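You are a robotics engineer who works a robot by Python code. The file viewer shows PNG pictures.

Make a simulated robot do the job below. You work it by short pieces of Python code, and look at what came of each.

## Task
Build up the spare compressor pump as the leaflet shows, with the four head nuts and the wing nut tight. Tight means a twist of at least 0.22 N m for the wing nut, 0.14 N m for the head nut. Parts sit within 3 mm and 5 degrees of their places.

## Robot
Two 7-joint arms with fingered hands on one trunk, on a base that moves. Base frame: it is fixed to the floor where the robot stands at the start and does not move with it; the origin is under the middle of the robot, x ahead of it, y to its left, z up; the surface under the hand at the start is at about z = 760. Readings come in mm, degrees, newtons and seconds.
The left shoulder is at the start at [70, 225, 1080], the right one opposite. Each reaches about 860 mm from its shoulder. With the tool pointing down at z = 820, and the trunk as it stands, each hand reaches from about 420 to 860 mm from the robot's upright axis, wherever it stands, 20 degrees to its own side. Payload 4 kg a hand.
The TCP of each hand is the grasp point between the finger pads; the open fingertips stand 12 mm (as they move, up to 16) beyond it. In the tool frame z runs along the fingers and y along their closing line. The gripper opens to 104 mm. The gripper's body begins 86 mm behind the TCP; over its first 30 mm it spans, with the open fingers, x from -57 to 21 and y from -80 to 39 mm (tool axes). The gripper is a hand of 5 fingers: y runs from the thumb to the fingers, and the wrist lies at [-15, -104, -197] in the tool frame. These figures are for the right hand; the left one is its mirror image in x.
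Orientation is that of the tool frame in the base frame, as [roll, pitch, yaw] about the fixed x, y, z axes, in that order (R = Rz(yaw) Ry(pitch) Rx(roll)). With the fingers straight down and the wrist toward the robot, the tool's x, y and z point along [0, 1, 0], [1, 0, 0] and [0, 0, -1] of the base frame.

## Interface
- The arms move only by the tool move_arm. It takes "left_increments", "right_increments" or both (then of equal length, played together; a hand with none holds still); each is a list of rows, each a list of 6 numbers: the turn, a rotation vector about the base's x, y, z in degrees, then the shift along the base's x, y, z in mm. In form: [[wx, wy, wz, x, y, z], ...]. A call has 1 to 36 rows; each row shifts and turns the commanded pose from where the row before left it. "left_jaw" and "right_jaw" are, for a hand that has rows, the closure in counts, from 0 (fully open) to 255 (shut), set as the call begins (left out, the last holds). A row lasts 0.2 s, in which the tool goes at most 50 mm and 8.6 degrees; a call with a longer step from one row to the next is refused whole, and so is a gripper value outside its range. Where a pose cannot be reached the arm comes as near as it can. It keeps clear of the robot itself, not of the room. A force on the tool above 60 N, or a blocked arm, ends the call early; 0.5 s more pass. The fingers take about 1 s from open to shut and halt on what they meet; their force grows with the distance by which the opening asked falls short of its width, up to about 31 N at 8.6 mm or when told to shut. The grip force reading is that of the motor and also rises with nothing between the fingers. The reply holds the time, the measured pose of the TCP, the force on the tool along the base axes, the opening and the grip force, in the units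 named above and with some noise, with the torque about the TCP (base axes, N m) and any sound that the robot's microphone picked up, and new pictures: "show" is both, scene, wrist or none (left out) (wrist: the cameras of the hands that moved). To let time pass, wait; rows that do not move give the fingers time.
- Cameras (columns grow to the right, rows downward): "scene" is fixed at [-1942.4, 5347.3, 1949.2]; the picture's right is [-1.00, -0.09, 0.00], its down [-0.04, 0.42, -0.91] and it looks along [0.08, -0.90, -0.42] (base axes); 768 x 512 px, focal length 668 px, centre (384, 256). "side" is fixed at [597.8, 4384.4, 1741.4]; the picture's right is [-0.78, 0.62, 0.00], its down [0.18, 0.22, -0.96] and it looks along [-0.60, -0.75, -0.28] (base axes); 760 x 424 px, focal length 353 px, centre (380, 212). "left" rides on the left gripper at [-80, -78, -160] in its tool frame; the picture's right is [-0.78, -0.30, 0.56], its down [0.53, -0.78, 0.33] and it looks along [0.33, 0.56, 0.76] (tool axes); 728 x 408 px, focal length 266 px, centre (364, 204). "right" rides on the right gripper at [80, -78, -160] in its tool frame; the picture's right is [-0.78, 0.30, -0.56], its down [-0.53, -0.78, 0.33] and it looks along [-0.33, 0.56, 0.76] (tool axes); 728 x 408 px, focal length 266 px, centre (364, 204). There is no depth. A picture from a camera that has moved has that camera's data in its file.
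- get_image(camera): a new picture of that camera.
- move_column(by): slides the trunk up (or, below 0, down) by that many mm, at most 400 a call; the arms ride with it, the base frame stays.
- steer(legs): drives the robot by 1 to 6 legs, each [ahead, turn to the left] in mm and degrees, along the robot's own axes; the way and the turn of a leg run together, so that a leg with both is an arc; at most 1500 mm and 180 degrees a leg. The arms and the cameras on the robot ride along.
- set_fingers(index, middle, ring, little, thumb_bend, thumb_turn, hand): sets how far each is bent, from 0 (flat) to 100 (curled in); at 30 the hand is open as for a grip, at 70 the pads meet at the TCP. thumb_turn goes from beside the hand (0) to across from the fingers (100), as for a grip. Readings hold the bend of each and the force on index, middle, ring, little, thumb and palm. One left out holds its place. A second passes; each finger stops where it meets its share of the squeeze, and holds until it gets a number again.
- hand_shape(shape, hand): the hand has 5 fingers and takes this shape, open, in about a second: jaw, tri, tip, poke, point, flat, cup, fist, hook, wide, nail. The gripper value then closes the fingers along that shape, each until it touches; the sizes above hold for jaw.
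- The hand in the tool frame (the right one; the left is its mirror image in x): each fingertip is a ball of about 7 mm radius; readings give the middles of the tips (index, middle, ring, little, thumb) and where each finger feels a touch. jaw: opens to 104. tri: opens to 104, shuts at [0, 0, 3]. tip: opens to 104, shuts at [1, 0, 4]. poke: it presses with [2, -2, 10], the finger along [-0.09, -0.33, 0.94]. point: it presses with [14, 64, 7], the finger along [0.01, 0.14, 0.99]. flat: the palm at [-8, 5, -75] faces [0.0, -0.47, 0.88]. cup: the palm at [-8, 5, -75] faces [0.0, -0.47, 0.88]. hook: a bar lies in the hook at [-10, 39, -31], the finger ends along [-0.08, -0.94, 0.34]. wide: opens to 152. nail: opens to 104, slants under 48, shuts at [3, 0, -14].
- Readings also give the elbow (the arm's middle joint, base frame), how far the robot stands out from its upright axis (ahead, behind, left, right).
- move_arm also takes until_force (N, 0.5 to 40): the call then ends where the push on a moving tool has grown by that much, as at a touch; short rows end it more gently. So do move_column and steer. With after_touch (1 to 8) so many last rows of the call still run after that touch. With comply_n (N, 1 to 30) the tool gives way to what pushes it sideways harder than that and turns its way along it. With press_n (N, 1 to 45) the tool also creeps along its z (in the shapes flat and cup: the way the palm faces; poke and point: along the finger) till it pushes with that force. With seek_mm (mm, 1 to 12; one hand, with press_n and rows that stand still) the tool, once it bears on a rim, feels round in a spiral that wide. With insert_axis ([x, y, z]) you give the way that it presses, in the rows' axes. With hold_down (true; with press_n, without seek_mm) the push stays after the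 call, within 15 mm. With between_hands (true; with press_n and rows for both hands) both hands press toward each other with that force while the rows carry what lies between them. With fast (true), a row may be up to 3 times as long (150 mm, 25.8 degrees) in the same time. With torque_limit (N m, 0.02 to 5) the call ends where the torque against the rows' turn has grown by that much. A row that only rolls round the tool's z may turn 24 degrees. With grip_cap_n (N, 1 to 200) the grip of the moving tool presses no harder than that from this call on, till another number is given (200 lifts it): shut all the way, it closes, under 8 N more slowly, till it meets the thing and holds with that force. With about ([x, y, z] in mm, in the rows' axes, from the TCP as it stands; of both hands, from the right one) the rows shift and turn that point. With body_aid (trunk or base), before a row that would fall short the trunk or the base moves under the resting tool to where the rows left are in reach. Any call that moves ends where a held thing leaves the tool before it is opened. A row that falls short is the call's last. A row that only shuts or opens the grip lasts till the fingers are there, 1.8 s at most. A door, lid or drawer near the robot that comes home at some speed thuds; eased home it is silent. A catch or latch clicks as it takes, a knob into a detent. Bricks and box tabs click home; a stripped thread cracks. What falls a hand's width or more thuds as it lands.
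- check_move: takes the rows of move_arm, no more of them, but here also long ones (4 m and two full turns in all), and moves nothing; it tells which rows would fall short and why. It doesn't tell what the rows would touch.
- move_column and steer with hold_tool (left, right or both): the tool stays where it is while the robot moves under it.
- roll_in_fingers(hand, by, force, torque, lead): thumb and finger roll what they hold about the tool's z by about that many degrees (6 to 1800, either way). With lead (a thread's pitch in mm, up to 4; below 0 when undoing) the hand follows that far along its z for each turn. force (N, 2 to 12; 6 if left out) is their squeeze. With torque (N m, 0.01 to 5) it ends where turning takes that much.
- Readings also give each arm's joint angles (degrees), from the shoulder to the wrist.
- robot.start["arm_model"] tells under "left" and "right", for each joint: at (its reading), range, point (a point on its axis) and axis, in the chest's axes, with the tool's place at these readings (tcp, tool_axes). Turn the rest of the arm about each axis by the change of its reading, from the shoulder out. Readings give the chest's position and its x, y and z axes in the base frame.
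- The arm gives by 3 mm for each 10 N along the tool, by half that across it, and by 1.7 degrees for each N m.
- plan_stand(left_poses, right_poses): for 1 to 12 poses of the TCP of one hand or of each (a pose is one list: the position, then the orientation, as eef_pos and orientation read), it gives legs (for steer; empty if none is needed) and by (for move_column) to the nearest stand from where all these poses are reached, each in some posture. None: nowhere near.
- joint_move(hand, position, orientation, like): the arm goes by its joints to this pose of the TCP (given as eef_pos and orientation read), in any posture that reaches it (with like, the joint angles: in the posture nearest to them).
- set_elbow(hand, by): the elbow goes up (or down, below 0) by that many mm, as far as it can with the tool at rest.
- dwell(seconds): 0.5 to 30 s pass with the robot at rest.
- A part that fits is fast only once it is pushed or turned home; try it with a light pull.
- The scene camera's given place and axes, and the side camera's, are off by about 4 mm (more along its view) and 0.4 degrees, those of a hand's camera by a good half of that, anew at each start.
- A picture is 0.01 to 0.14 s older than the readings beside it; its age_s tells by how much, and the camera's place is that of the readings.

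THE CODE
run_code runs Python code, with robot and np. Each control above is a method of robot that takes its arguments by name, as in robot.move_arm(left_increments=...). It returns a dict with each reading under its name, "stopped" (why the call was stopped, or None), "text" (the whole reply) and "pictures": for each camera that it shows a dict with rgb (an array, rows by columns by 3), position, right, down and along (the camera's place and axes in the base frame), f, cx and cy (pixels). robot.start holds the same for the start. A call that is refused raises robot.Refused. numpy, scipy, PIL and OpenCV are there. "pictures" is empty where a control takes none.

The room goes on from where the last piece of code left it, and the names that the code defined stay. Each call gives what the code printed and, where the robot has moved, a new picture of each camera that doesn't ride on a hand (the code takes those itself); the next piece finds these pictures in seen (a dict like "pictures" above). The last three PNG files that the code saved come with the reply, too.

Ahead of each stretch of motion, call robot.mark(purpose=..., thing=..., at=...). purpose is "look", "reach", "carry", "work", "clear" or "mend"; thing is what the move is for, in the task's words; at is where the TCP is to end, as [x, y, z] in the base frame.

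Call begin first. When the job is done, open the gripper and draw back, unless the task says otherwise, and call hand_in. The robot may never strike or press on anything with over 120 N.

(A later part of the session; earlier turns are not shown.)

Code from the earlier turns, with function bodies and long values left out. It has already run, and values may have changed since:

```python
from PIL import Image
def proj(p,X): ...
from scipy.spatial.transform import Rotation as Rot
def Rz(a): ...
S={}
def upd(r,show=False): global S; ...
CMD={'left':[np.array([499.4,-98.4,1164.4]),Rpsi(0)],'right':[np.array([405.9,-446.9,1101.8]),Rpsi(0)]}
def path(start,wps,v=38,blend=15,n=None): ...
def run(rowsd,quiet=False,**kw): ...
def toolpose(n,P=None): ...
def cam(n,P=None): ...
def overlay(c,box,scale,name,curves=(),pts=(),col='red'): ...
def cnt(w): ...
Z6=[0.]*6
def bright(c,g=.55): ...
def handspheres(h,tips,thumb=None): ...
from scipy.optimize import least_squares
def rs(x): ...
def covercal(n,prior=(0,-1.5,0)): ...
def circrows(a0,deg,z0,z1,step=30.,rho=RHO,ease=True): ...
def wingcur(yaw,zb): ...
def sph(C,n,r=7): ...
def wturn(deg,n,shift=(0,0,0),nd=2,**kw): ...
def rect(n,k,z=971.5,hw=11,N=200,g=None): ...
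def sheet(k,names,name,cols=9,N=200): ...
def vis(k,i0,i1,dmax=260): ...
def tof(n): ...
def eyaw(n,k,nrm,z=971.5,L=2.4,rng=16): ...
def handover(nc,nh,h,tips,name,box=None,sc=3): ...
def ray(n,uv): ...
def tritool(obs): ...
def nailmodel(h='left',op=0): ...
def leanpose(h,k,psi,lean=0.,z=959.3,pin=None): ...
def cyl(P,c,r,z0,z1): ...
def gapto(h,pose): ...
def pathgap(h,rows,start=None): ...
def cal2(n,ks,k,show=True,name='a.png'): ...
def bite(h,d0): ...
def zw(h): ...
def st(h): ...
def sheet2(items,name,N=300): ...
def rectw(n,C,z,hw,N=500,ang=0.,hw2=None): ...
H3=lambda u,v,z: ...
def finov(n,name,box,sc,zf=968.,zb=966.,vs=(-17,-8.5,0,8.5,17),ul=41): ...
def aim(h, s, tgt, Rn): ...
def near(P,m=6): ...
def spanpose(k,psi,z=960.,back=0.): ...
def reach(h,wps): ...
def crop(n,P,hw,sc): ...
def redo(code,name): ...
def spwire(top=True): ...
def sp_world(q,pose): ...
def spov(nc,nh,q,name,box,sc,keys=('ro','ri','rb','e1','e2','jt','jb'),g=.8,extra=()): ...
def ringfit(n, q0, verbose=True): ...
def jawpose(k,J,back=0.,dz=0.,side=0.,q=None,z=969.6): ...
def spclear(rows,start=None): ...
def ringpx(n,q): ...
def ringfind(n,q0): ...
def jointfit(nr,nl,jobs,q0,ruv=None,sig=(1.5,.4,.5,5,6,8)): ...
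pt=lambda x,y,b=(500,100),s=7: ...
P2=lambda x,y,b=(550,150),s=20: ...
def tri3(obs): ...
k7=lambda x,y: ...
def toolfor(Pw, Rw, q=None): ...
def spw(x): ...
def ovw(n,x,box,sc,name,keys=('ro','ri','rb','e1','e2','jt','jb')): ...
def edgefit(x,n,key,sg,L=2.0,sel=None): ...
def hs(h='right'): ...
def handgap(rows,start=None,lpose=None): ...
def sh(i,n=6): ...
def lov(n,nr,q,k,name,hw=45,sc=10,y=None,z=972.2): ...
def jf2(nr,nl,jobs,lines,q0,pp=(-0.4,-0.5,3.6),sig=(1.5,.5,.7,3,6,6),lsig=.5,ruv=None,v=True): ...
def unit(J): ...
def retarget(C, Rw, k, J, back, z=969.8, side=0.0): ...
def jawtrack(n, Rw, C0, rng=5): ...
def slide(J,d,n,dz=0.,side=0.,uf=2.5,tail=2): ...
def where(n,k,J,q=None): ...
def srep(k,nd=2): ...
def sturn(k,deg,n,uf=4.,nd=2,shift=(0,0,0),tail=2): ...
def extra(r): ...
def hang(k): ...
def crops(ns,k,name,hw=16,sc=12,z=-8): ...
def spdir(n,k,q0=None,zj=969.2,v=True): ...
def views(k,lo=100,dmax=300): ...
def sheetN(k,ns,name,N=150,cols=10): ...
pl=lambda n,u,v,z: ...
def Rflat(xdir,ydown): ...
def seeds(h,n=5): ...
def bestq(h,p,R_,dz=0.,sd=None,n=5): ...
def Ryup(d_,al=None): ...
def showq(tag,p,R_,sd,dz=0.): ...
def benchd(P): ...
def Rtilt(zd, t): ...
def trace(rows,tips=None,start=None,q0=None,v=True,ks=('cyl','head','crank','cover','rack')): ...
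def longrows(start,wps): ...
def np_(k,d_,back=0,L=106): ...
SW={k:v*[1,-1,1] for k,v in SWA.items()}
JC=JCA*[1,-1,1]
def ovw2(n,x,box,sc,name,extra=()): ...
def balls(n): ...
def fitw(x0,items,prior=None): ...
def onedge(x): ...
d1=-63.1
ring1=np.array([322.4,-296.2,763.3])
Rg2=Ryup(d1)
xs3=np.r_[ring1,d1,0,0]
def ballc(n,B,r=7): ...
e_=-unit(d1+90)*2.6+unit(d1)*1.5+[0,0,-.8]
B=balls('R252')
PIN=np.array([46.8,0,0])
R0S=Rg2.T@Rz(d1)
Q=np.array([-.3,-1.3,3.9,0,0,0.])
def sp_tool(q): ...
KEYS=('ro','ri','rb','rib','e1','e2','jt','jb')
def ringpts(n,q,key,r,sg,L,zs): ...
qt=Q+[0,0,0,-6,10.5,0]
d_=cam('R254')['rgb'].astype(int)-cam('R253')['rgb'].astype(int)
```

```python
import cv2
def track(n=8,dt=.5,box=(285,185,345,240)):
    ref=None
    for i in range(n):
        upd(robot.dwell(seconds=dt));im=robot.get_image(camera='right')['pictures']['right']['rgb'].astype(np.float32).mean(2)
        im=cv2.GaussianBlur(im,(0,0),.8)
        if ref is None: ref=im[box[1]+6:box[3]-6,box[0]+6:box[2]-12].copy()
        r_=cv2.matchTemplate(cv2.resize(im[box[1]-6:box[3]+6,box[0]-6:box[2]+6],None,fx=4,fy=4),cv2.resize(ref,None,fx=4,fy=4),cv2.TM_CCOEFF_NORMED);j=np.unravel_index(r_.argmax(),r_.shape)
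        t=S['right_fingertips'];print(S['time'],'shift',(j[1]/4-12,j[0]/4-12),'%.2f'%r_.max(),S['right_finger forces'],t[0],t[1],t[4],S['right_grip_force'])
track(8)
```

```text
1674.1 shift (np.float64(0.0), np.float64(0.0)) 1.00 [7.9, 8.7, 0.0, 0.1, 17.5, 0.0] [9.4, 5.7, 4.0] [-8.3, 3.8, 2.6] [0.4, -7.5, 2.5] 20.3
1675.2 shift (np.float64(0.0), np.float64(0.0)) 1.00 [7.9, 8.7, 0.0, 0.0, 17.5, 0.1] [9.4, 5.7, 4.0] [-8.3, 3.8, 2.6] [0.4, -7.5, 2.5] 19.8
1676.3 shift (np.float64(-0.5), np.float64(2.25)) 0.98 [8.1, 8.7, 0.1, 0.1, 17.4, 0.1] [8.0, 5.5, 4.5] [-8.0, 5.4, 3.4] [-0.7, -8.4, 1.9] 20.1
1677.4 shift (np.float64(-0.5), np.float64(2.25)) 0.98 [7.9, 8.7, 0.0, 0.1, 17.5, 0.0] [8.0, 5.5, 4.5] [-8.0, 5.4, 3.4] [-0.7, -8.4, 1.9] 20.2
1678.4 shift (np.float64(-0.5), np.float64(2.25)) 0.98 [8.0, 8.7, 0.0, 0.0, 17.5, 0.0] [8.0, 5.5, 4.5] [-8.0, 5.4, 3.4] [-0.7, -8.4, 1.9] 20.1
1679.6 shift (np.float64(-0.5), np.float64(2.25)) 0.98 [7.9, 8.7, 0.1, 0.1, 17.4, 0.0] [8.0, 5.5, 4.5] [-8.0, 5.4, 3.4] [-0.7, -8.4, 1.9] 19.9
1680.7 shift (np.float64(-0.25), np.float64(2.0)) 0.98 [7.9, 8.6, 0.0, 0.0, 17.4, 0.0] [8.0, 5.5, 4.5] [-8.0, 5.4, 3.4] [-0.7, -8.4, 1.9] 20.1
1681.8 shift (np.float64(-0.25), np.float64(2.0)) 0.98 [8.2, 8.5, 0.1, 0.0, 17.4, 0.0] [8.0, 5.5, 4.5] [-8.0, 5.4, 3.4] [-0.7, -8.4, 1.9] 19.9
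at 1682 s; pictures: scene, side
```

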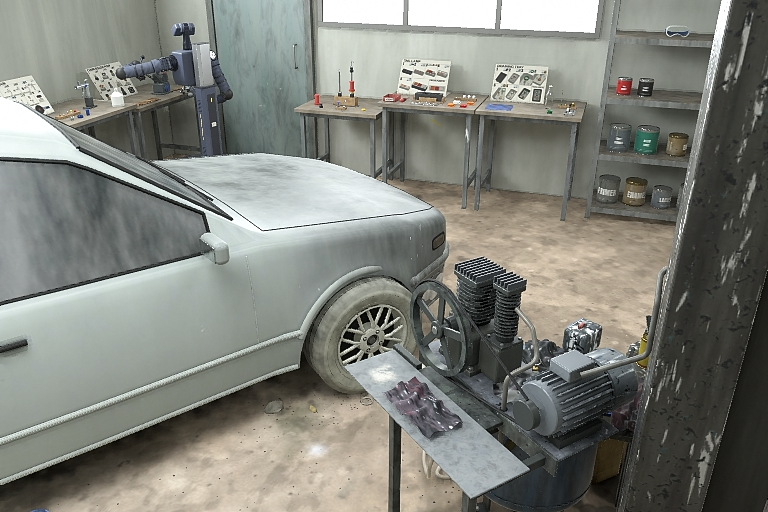

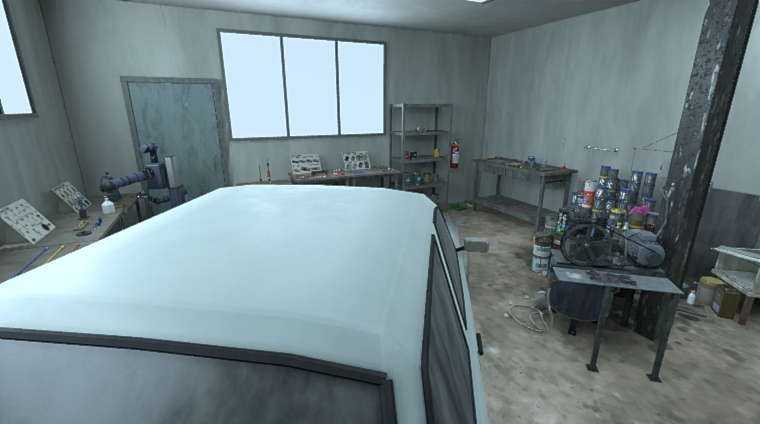

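```python
track(8,dt=2.)
sh(255,6)
qt=Q+[0,0,0,-6,5,0]
spov('R255','R255',qt,'b.png',(280,185,380,275),11,keys=KEYS);spov('L255','R255',qt,'a.png',(515,260,595,408),7)
```

```text
1686.3 shift (np.float64(0.0), np.float64(0.0)) 1.00 [7.9, 8.5, 0.0, 0.0, 17.4, 0.0] [8.0, 5.5, 4.5] [-8.0, 5.4, 3.4] [-0.7, -8.4, 1.9] 19.9
1688.9 shift (np.float64(0.0), np.float64(0.0)) 1.00 [8.0, 8.5, 0.0, 0.1, 17.4, 0.0] [8.0, 5.5, 4.5] [-8.0, 5.4, 3.4] [-0.7, -8.4, 1.9] 19.9
1691.5 shift (np.float64(0.0), np.float64(0.0)) 1.00 [8.0, 8.5, 0.0, 0.1, 17.3, 0.0] [8.0, 5.5, 4.5] [-8.0, 5.4, 3.4] [-0.7, -8.4, 1.9] 19.4
1694.1 shift (np.float64(0.0), np.float64(0.0)) 1.00 [8.0, 8.6, 0.0, 0.0, 17.4, 0.0] [8.0, 5.5, 4.5] [-8.0, 5.4, 3.4] [-0.7, -8.4, 1.9] 20.1
1696.7 shift (np.float64(-0.5), np.float64(-0.75)) 0.99 [7.3, 10.7, 0.0, 0.1, 19.2, 0.0] [8.0, 5.5, 4.5] [-7.3, 4.0, 2.5] [0.3, -9.4, 3.5] 19.8
1699.3 shift (np.float64(-1.5), np.float64(0.25)) 0.99 [8.0, 10.7, 0.0, 0.0, 19.7, 0.1] [8.1, 4.5, 4.3] [-7.3, 4.0, 2.5] [0.3, -9.4, 3.5] 19.7
1701.8 shift (np.float64(-0.25), np.float64(-1.5)) 0.98 [6.7, 10.6, 0.0, 0.0, 18.4, 0.0] [9.8, 5.9, 5.0] [-7.3, 4.0, 2.5] [0.3, -9.4, 3.5] 19.6
1704.4 shift (np.float64(17.25), np.float64(1.0)) 0.46 [7.1, 0.1, 0.0, 0.0, 14.3, 0.0] [9.8, 6.2, 4.3] [-9.7, 5.8, 4.8] [-3.3, -2.2, -0.2] 19.9
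at 1709 s; pictures: scene, side, b.png, a.png
```

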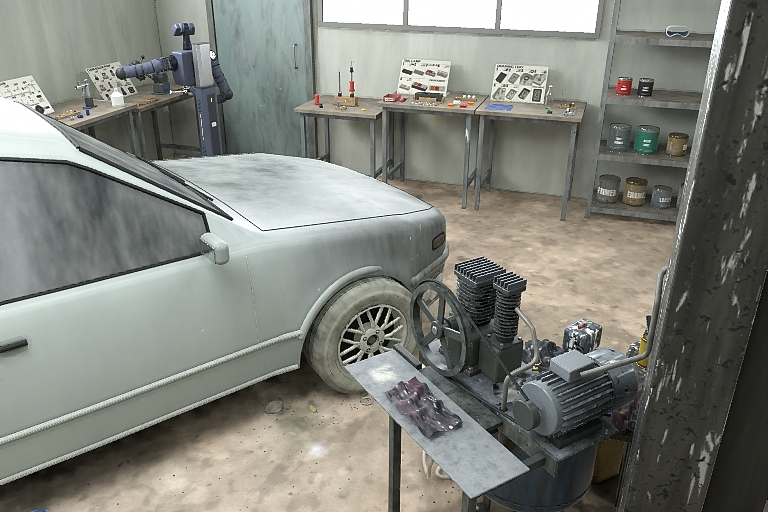

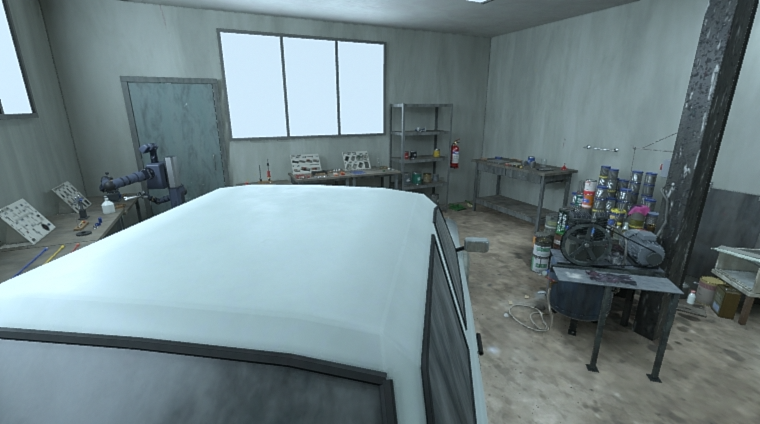

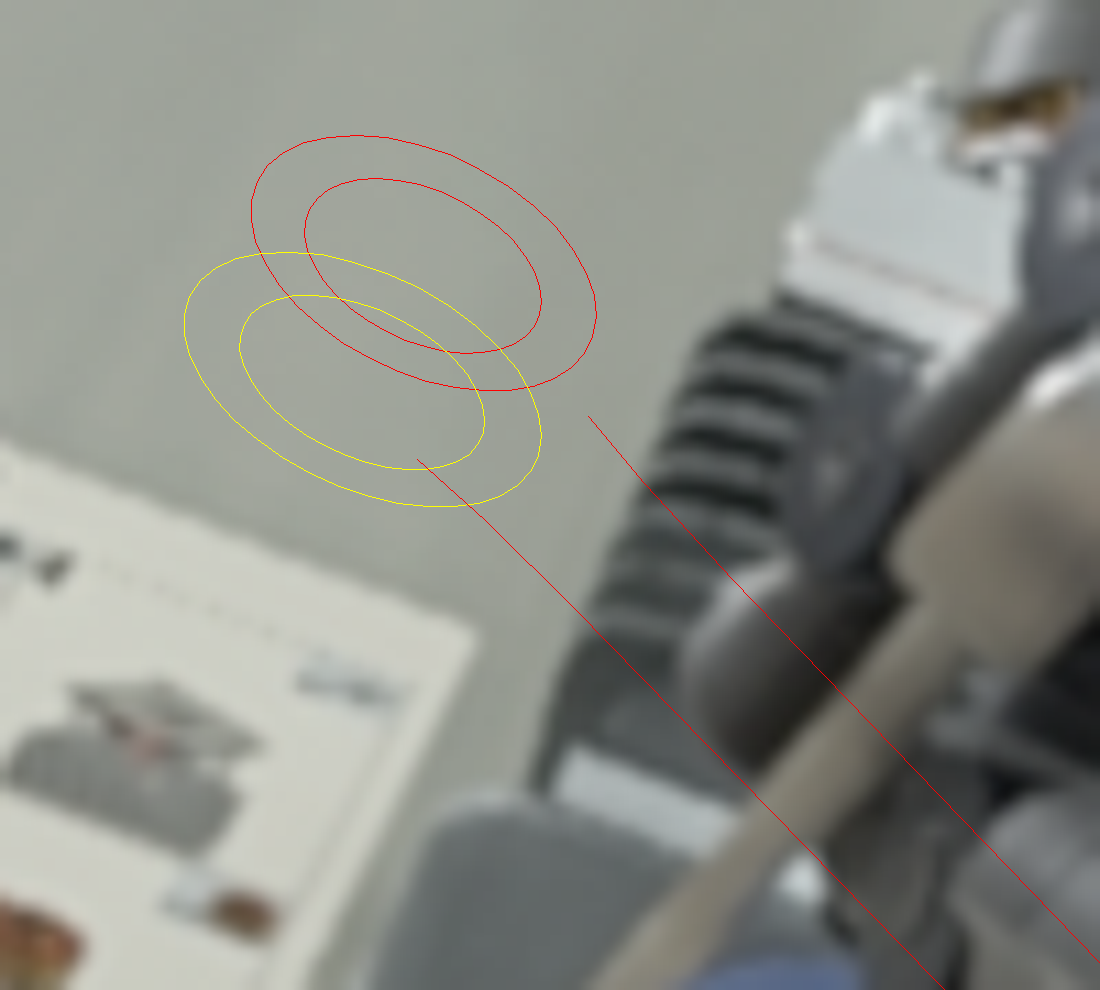

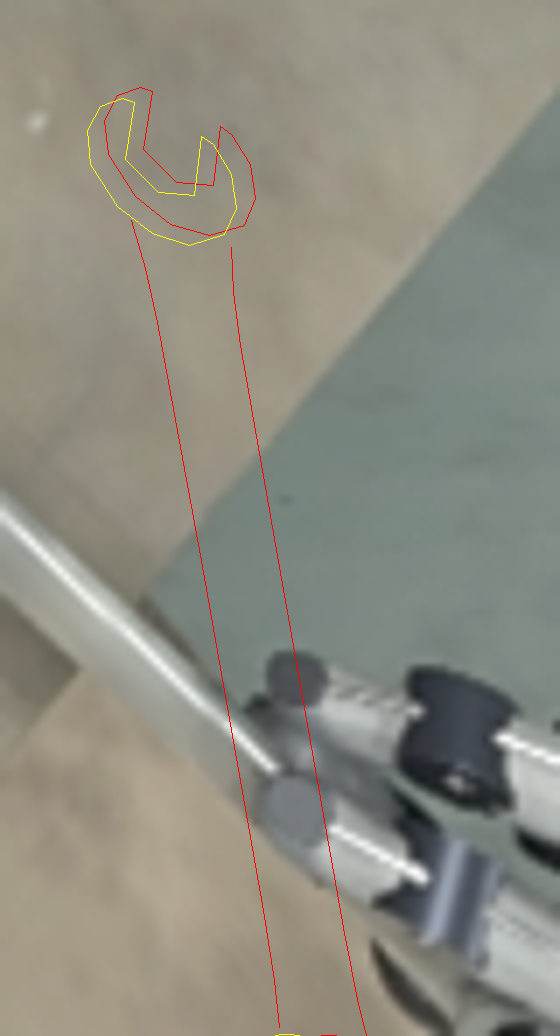

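```python
hs()
Image.fromarray(cam('R255')['rgb']).resize((1456,816),Image.LANCZOS).save('b.png')
Image.fromarray(cam('L255')['rgb']).resize((1456,816),Image.LANCZOS).save('c.png')
```

```text
1704.4 w 0.0 ff [7.1, 0.1, 0.0, 0.0, 14.3, 0.0] tips [[9.8, 6.2, 4.3], [-9.7, 5.8, 4.8], [-3.3, -2.2, -0.2]] touch [[6.0, 3.5, 0.3], None, [-2.6, 1.1, 2.8]] F [-0.06, -0.17, -0.87] T [-0.02, 0.0, 0.01]
at 1709 s; pictures: b.png, c.png
```

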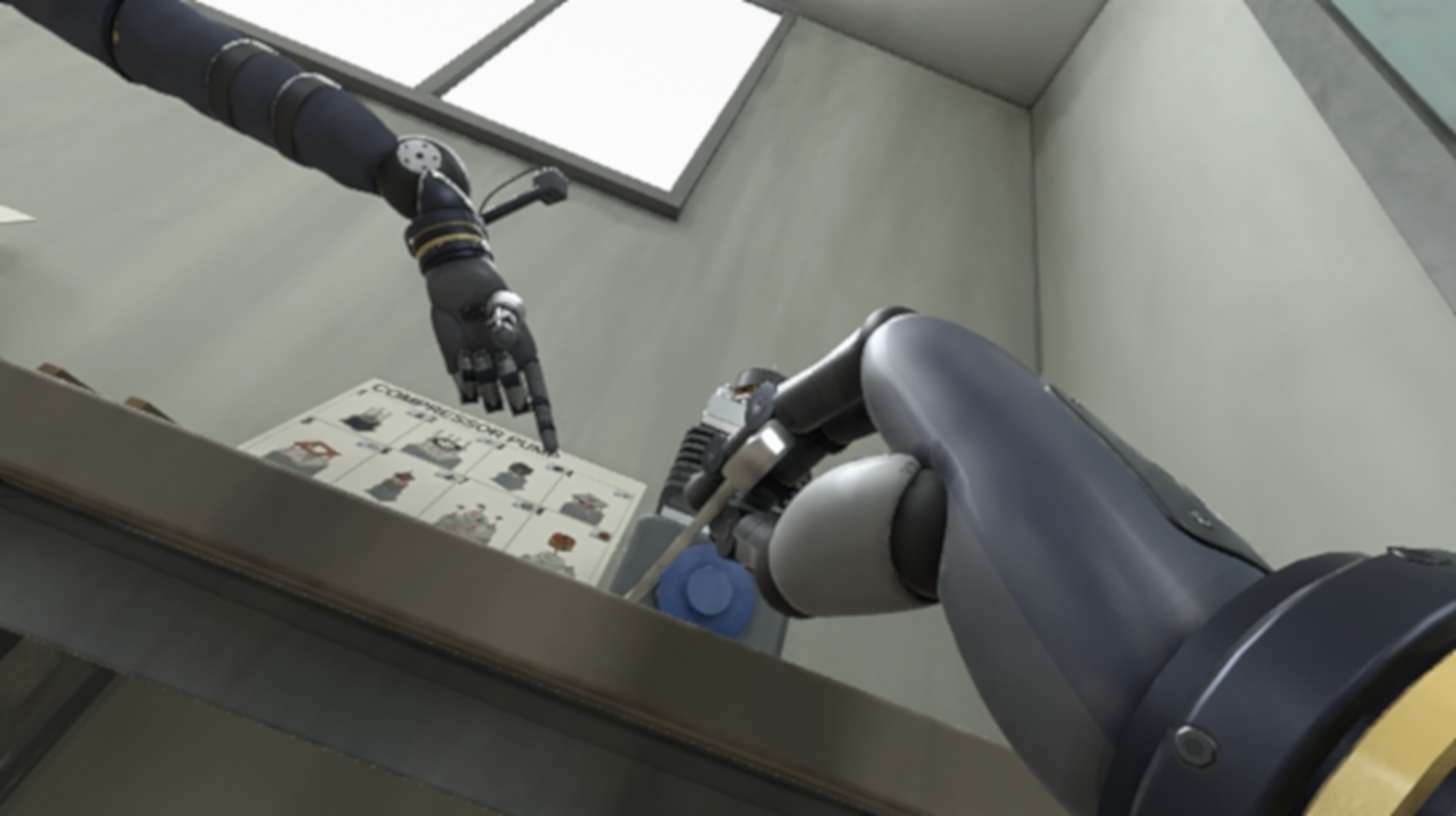

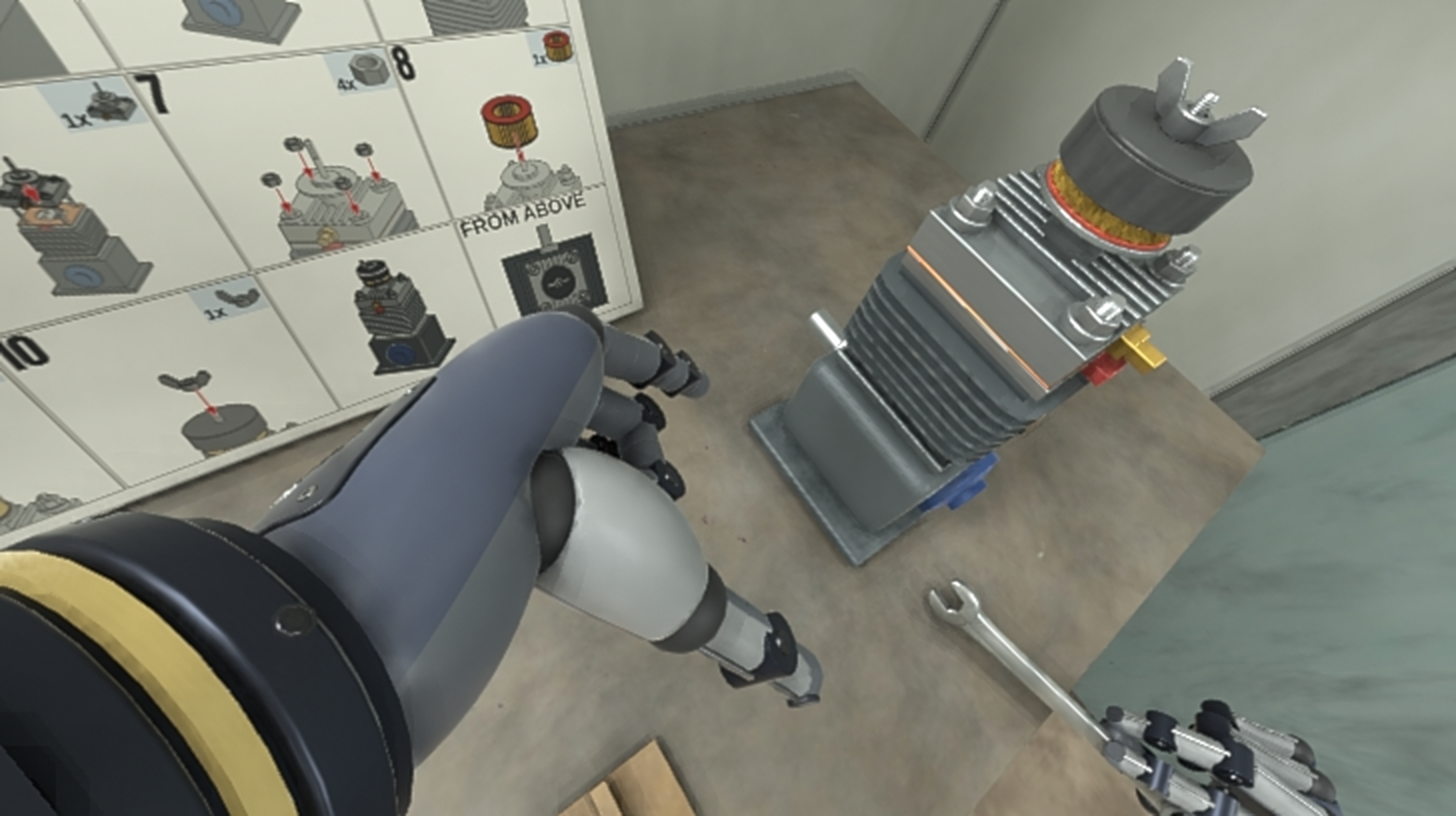

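```python
ovb=lambda n,box,sc,name:overlay(bright(cam(n),.8),box,sc,name)
p,R_=toolpose('R255');nB=R_@np.array([.81,.52,.28]);print('B normal',nB)
def f(x):
    o,Rw=spw(x);pin=p+R_@[2.5,2,2];s_=(pin-o)@Rw[:,0]
    return np.r_[(proj(cam('R255'),o)-np.array([760,455])/2)/2,(proj(cam('L255'),o+Rw@[148,0,0])-np.array([953,604])/2)/1,(o+Rw[:,0]*s_-pin)/1.5,(Rw[:,2]-nB)*8,(s_-46)/5]
s=least_squares(f,[300,-325,800,-20,-12,-55]);xs4=s.x;print(np.round(xs4,1),np.round(s.fun,1));o,Rw=spw(xs4);print('jaw',o+Rw@JC,'low',(SW['jb']@Rw.T+o)[:,2].min(),(SW['jt']@Rw.T+o)[:,2].min())
ovw2('L255',xs4,(450,275,610,408),6,'a.png');ovw2('R255',xs4,(300,195,420,310),8,'b.png')
ax=unit(xs4[3])
for a in (-45,-70,-100):
    Rn=Rot.from_rotvec(ax*a,degrees=True).as_matrix()@CMD['right'][1];print(a,reach('right',[[CMD['right'][0]+ax*25+[0,0,5],Rn]]))
```

```text
B normal [0.2 0.8 0.5]
[ 299.9 -333.   797.8   -2.9   -4.1  -58.2] [ 0.7 -0.2  0.1 -0.3  0.   1.  -0.6 -0.6  0.   0.  -1.1]
jaw [ 450.4 -341.   787.5] low 773.5747661786506 776.4628502352609
-45 every row is in reach
-70 every row is in reach
-100 every row is in reach
at 1712 s; pictures: scene, side, a.png, b.png
```

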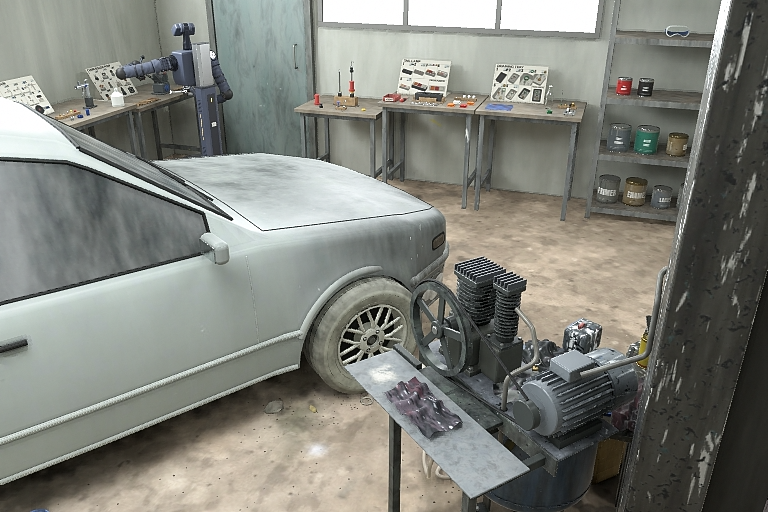

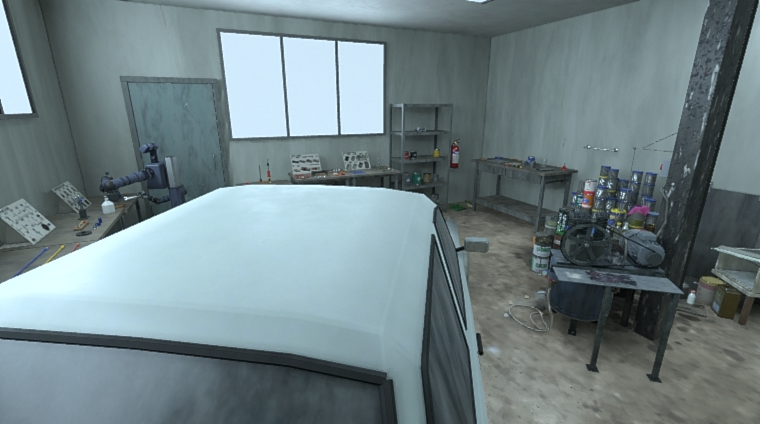

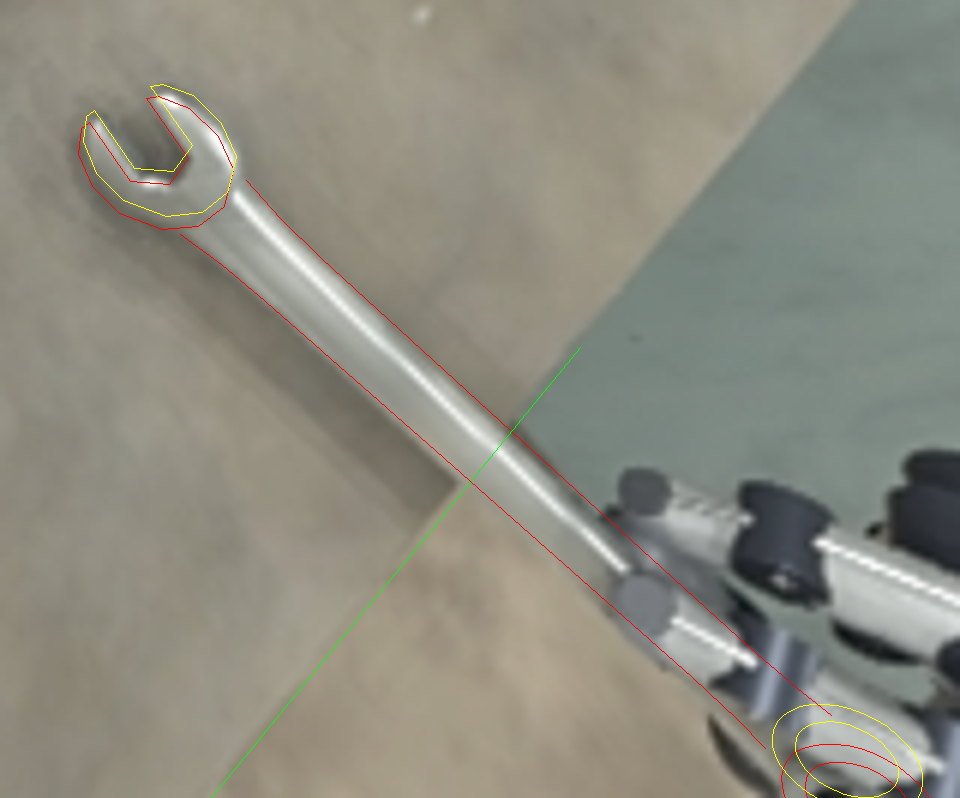

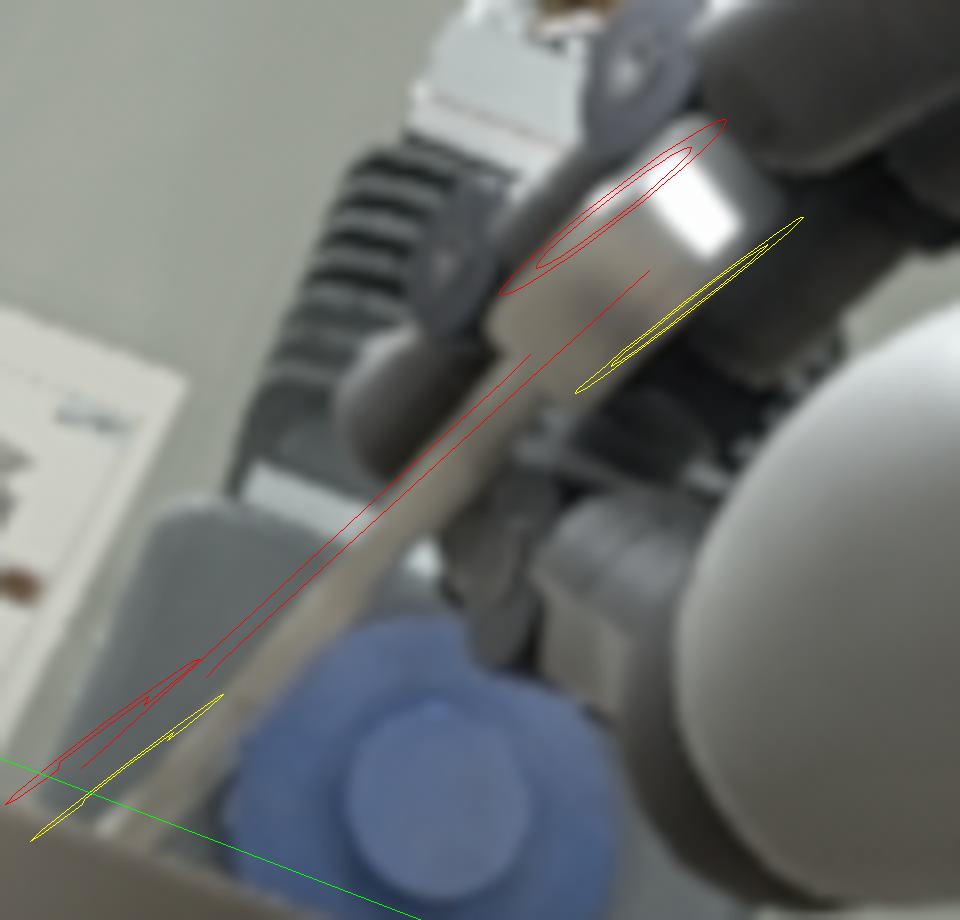

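```python
xs4=np.array([300,-333,800,-7,-9,-56.]);o,Rw=spw(xs4);p,R_=CMD['right'];pin=p+R_@[2.5,2,2]
def handfor(P,d_,pit,rol):
    Rn=spw([0,0,0,d_,pit,rol])[1]@Rw.T@R_;return [np.array(P)-Rn@[2.5,2,2],Rn]
w1=handfor([356,-315,806],-11,-8,-85);w2=handfor([395,-266,796],-24,-5,-140);w3=handfor([398,-262,779],-25,-4,-146)
rows=path(CMD['right'],[w1,w2,w3],v=26,blend=12);print(len(rows),robot.check_move(right_increments=rows)['text'][:400]);_=trace(rows);handgap(rows)
H=handspheres('right',[[9,30,4],[-9,30,4],[-25.5,-7.3,-57],[-36,-8,-62],[0,-30,3]]);P=H[:,:3]@w3[1].T+w3[0];print('open',(benchd(P)-H[:,3]).min(),np.round(w3[1],2))
```

```text
21 every row is in reach
right fingertips at the last pose, as now bent (base frame): [[398.0, -260.0, 774.0], [404.0, -262.0, 791.0], [344.0, -255.0, 828.0], [344.0, -255.0, 841.0], [398.0, -267.0, 786.0]]
0 [ 340. -336.  793.] 22 144 0 20 [ -29.   -3.   11.  103.  141.  -72. -130.]
1 [ 342. -334.  795.] 23 143 0 19 [ -28.   -4.   12.  104.  137.  -73. -129.]
2 [ 344. -331.  797.] 25 141 0 19 [ -28.   -4.   12.  106.  134.  -73. -131.]
3 [ 347. -328.  799.] 27 140 0 20 [ -28.   -3.   12.  107.  132.  -72. -132.]
4 [ 349. -325.  801.] 29 138 0 21 [ -28.   -2.   12.  109.  129.  -72. -134.]
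5 [ 352. -322.  803.] 31 136 0 22 [ -28.   -1.   11.  111.  126.  -71. -135.]
6 [ 354. -318.  805.] 33 135 0 23 [ -28.   -0.   11.  113.  124.  -70. -136.]
7 [ 358. -314.  805.] 33 133 0 24 [ -29.    1.   10.  115.  120.  -68. -137.]
8 [ 361. -310.  805.] 33 130 0 25 [ -29.    2.    9.  117.  117.  -66. -138.]
9 [ 364. -306.  804.] 32 128 0 25 [ -29.    3.    7.  119.  113.  -64. -139.]
10 [ 368. -301.  803.] 31 126 0 22 [ -30.    4.    6.  122.  110.  -61. -140.]
11 [ 371. -297.  803.] 29 124 0 20 [ -30.    5.    4.  124.  105.  -58. -140.]
12 [ 374. -293.  802.] 28 122 0 18 [ -30.    7.    2.  126.  101.  -55. -140.]
13 [ 377. -289.  802.] 26 120 0 16 [ -30.   10.   -1.  128.   97.  -51. -139.]
14 [ 381. -284.  801.] 25 119 0 14 [ -30.   14.   -4.  130.   91.  -46. -137.]
15 [ 384. -280.  800.] 23 117 0 12 [ -29.   19.   -9.  132.   85.  -40. -133.]
16 [ 387. -276.  800.] 22 109 0 10 [ -27.   24.  -15.  134.   76.  -33. -126.]
17 [ 391. -272.  799.] 21 102 0 9 [ -25.   27.  -19.  135.   64.  -31. -117.]
18 [ 394. -268.  795.] 16 94 0 8 [ -23.   27.  -22.  136.   52.  -31. -110.]
19 [ 396. -265.  786.] 7 89 0 8 [ -22.   28.  -25.  136.   44.  -31. -106.]
20 [ 396. -264.  782.] 2 85 0 8 [ -21.   30.  -28.  136.   39.  -30. -102.]
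hands (159, 17, [-0.0, -59.0, 2.0], [-10.0, 45.0, -35.0])
open 3.5130355345818316 [[-0.3  0.3  0.9]
 [ 0.1  1.  -0.3]
 [-0.9  0.  -0.3]]
at 1714 s; pictures: scene, side
```

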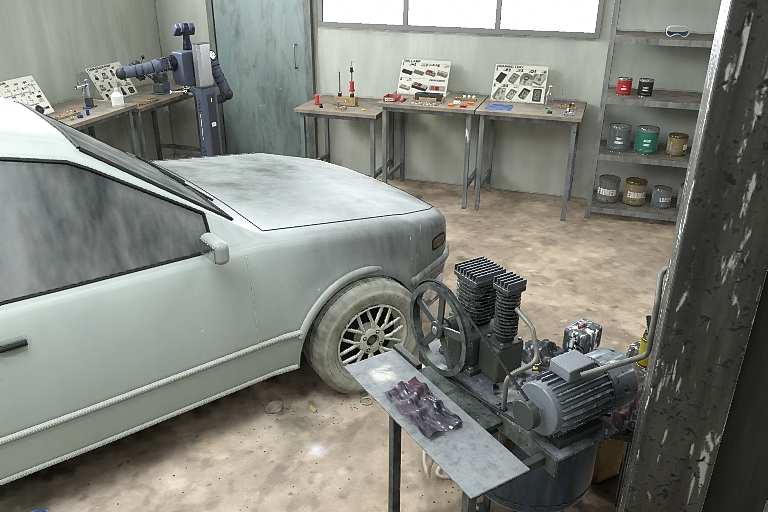

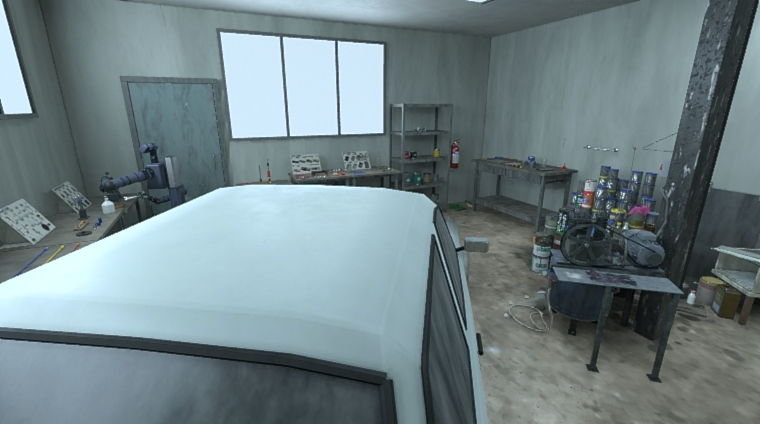

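```python
w1=handfor([361,-300,806],-8,-8,-72);w2=handfor([398,-263,792],-25,-4,-146)
rows=path(CMD['right'],[w1,w2],v=30,blend=15);print(len(rows),robot.check_move(right_increments=rows)['text'][:100],min(t[2] for t in trace(rows,v=False)))
robot.mark(purpose='mend',thing='spanner',at=[float(v) for v in w3[0]])
run({'right':rows});hs()
sh(256,4)
Image.fromarray(cam('R256')['rgb']).resize((1456,816),Image.LANCZOS).save('b.png')
Image.fromarray(cam('L256')['rgb']).resize((1456,816),Image.LANCZOS).save('c.png')
```

```text
19 every row is in reach
right fingertips at the last pose, as now bent (base frame): [[398.0, -262.0,  15
right t 1720.5 pos [396.3, -266.0, 795.9] cmd [ 396.4 -264.7  795. ] rpy [178.0, 70.0, 162.1] F [-0.5, 0.0, -0.3] T [0.0, 0.02, 0.0] 
  w 0.0 gf 19.9 [11.7, 0.0, 0.0, 0.0, 21.0, 0.0] q [-25.2, 17.5, -18.4, 138.1, 46.7, -42.6, -115.4] el [-105.1, -295.3, 794.3] chest z 1093.1
1720.5 w 0.0 ff [11.7, 0.0, 0.0, 0.0, 21.0, 0.0] tips [[8.0, 3.7, 4.2], [-10.2, 4.0, 4.4], [-3.3, -0.8, 0.4]] touch [[4.8, 2.0, 3.7], None, [-3.1, 0.6, 1.9]] F [-0.5, 0.0, -0.3] T [0.0, 0.02, 0.0]
at 1724 s; pictures: scene, side, b.png, c.png
```

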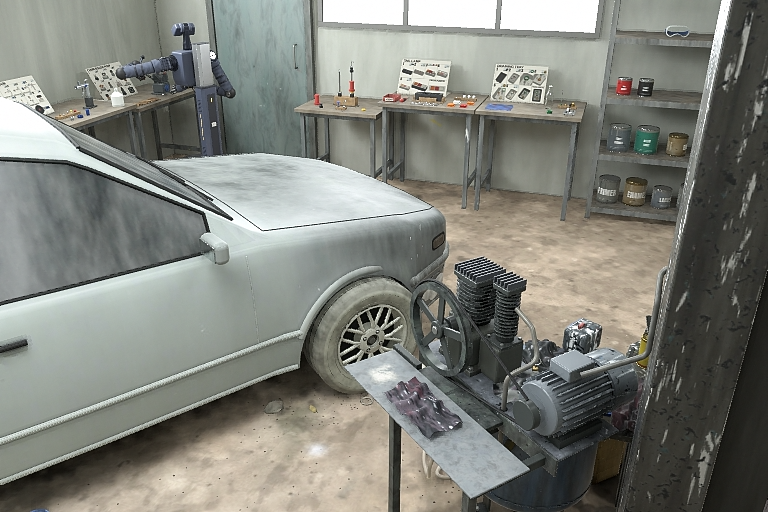

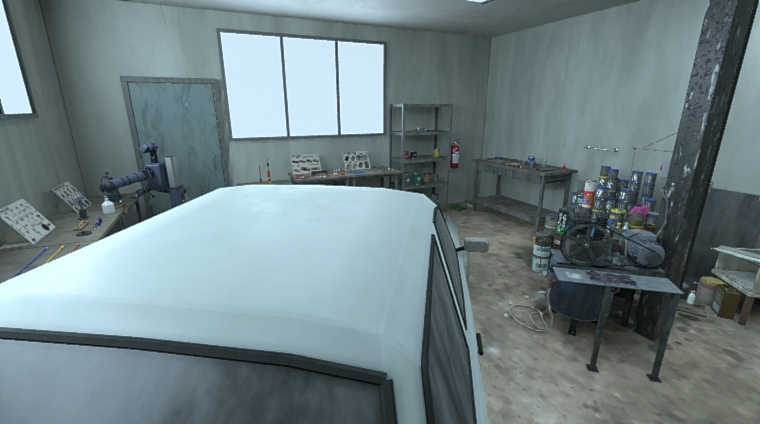

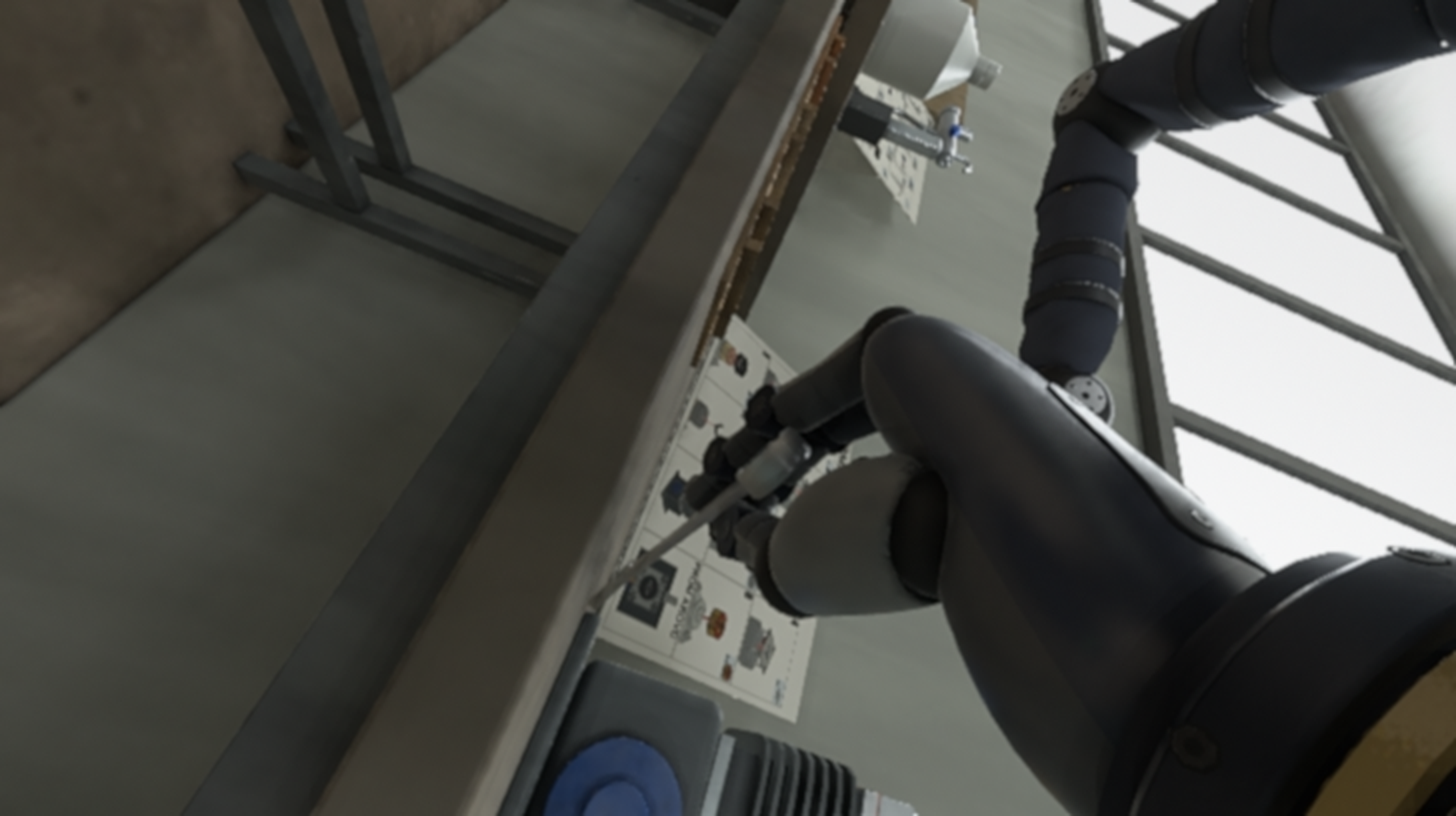

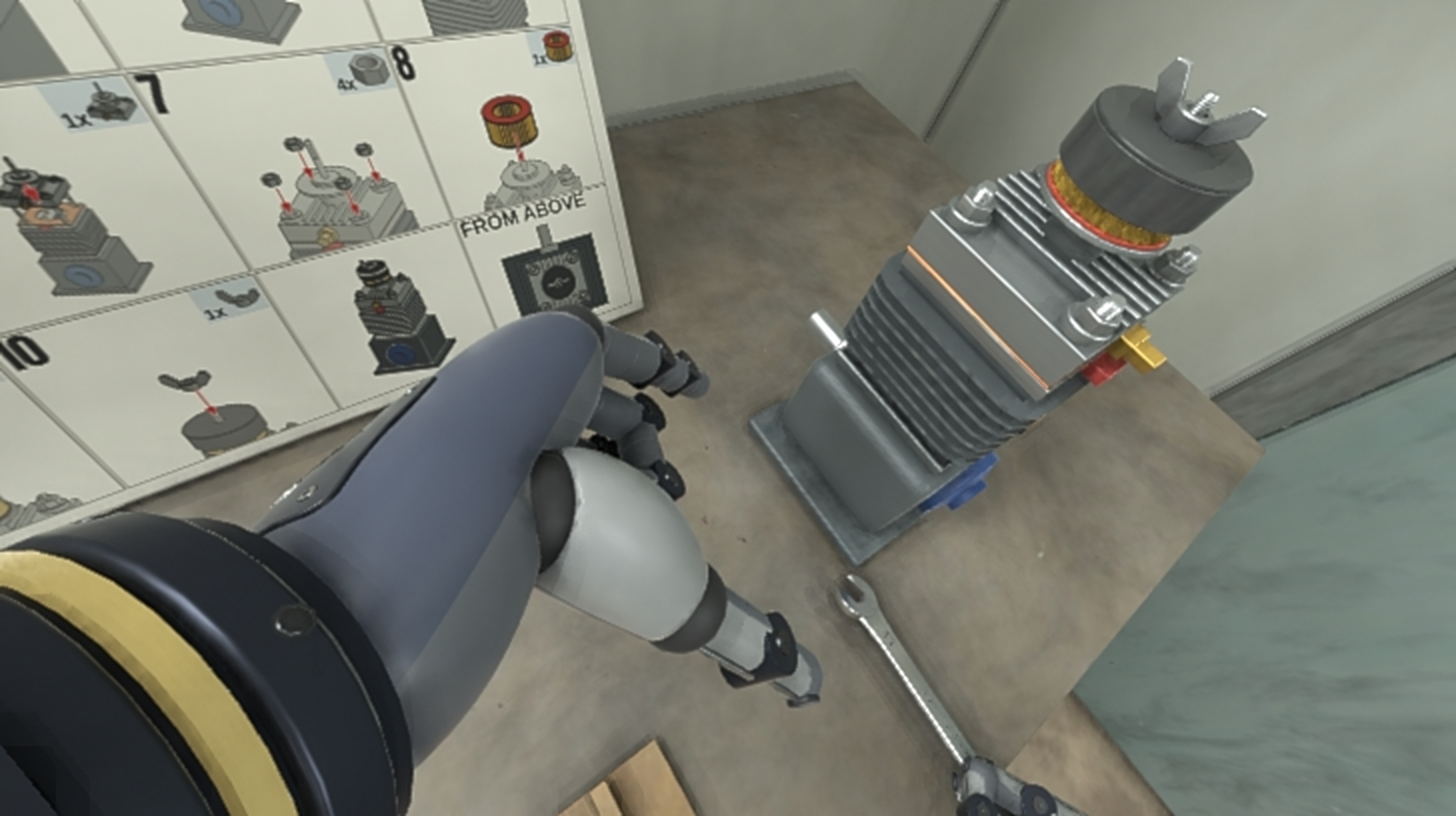

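```python
r=run({'right':path(CMD['right'],[[CMD['right'][0]+[10,12,-15],CMD['right'][1]]],n=6)},until_force=3);hs()
robot.mark(purpose='clear',thing='spanner',at=[float(v) for v in CMD['right'][0]+[-20,0,60]])
run({'right':[Z6]*4},quiet=True,right_jaw=cnt(55),grip_cap_n=200);hs()
sh(257,4)
Image.fromarray(cam('R257')['rgb']).resize((1456,816),Image.LANCZOS).save('b.png')
Image.fromarray(cam('L257')['rgb']).resize((1456,816),Image.LANCZOS).save('c.png')
```

```text
right t 1727.3 pos [405.4, -254.0, 781.6] cmd [ 406.4 -252.7  780. ] rpy [177.6, 70.0, 161.8] F [0.3, 0.7, -0.5] T [-0.01, 0.0, -0.05] 
  w 0.0 gf 20.1 [11.9, 0.0, 0.0, 0.0, 22.2, 0.0] q [-24.9, 15.1, -20.6, 135.0, 45.4, -41.1, -117.8] el [-101.5, -288.0, 793.0] chest z 1093.0
1727.3 w 0.0 ff [11.9, 0.0, 0.0, 0.0, 22.2, 0.0] tips [[8.0, 3.7, 4.2], [-10.2, 4.0, 4.4], [-3.3, -0.8, 0.4]] touch [[5.3, 3.4, 2.2], None, [-3.2, 0.9, 2.6]] F [0.3, 0.7, -0.5] T [-0.01, 0.0, -0.05] 
1729.2 w 55.1 ff [0.1, 0.1, 0.1, 0.0, 0.0, 0.0] tips [[9.3, 33.7, 4.2], [-9.1, 35.2, 4.0], [-0.5, -35.8, 2.7]] touch None F [-0.13, 0.02, -0.11] T [0.02, -0.03, -0.01]
at 1732 s; pictures: scene, side, b.png, c.png
```

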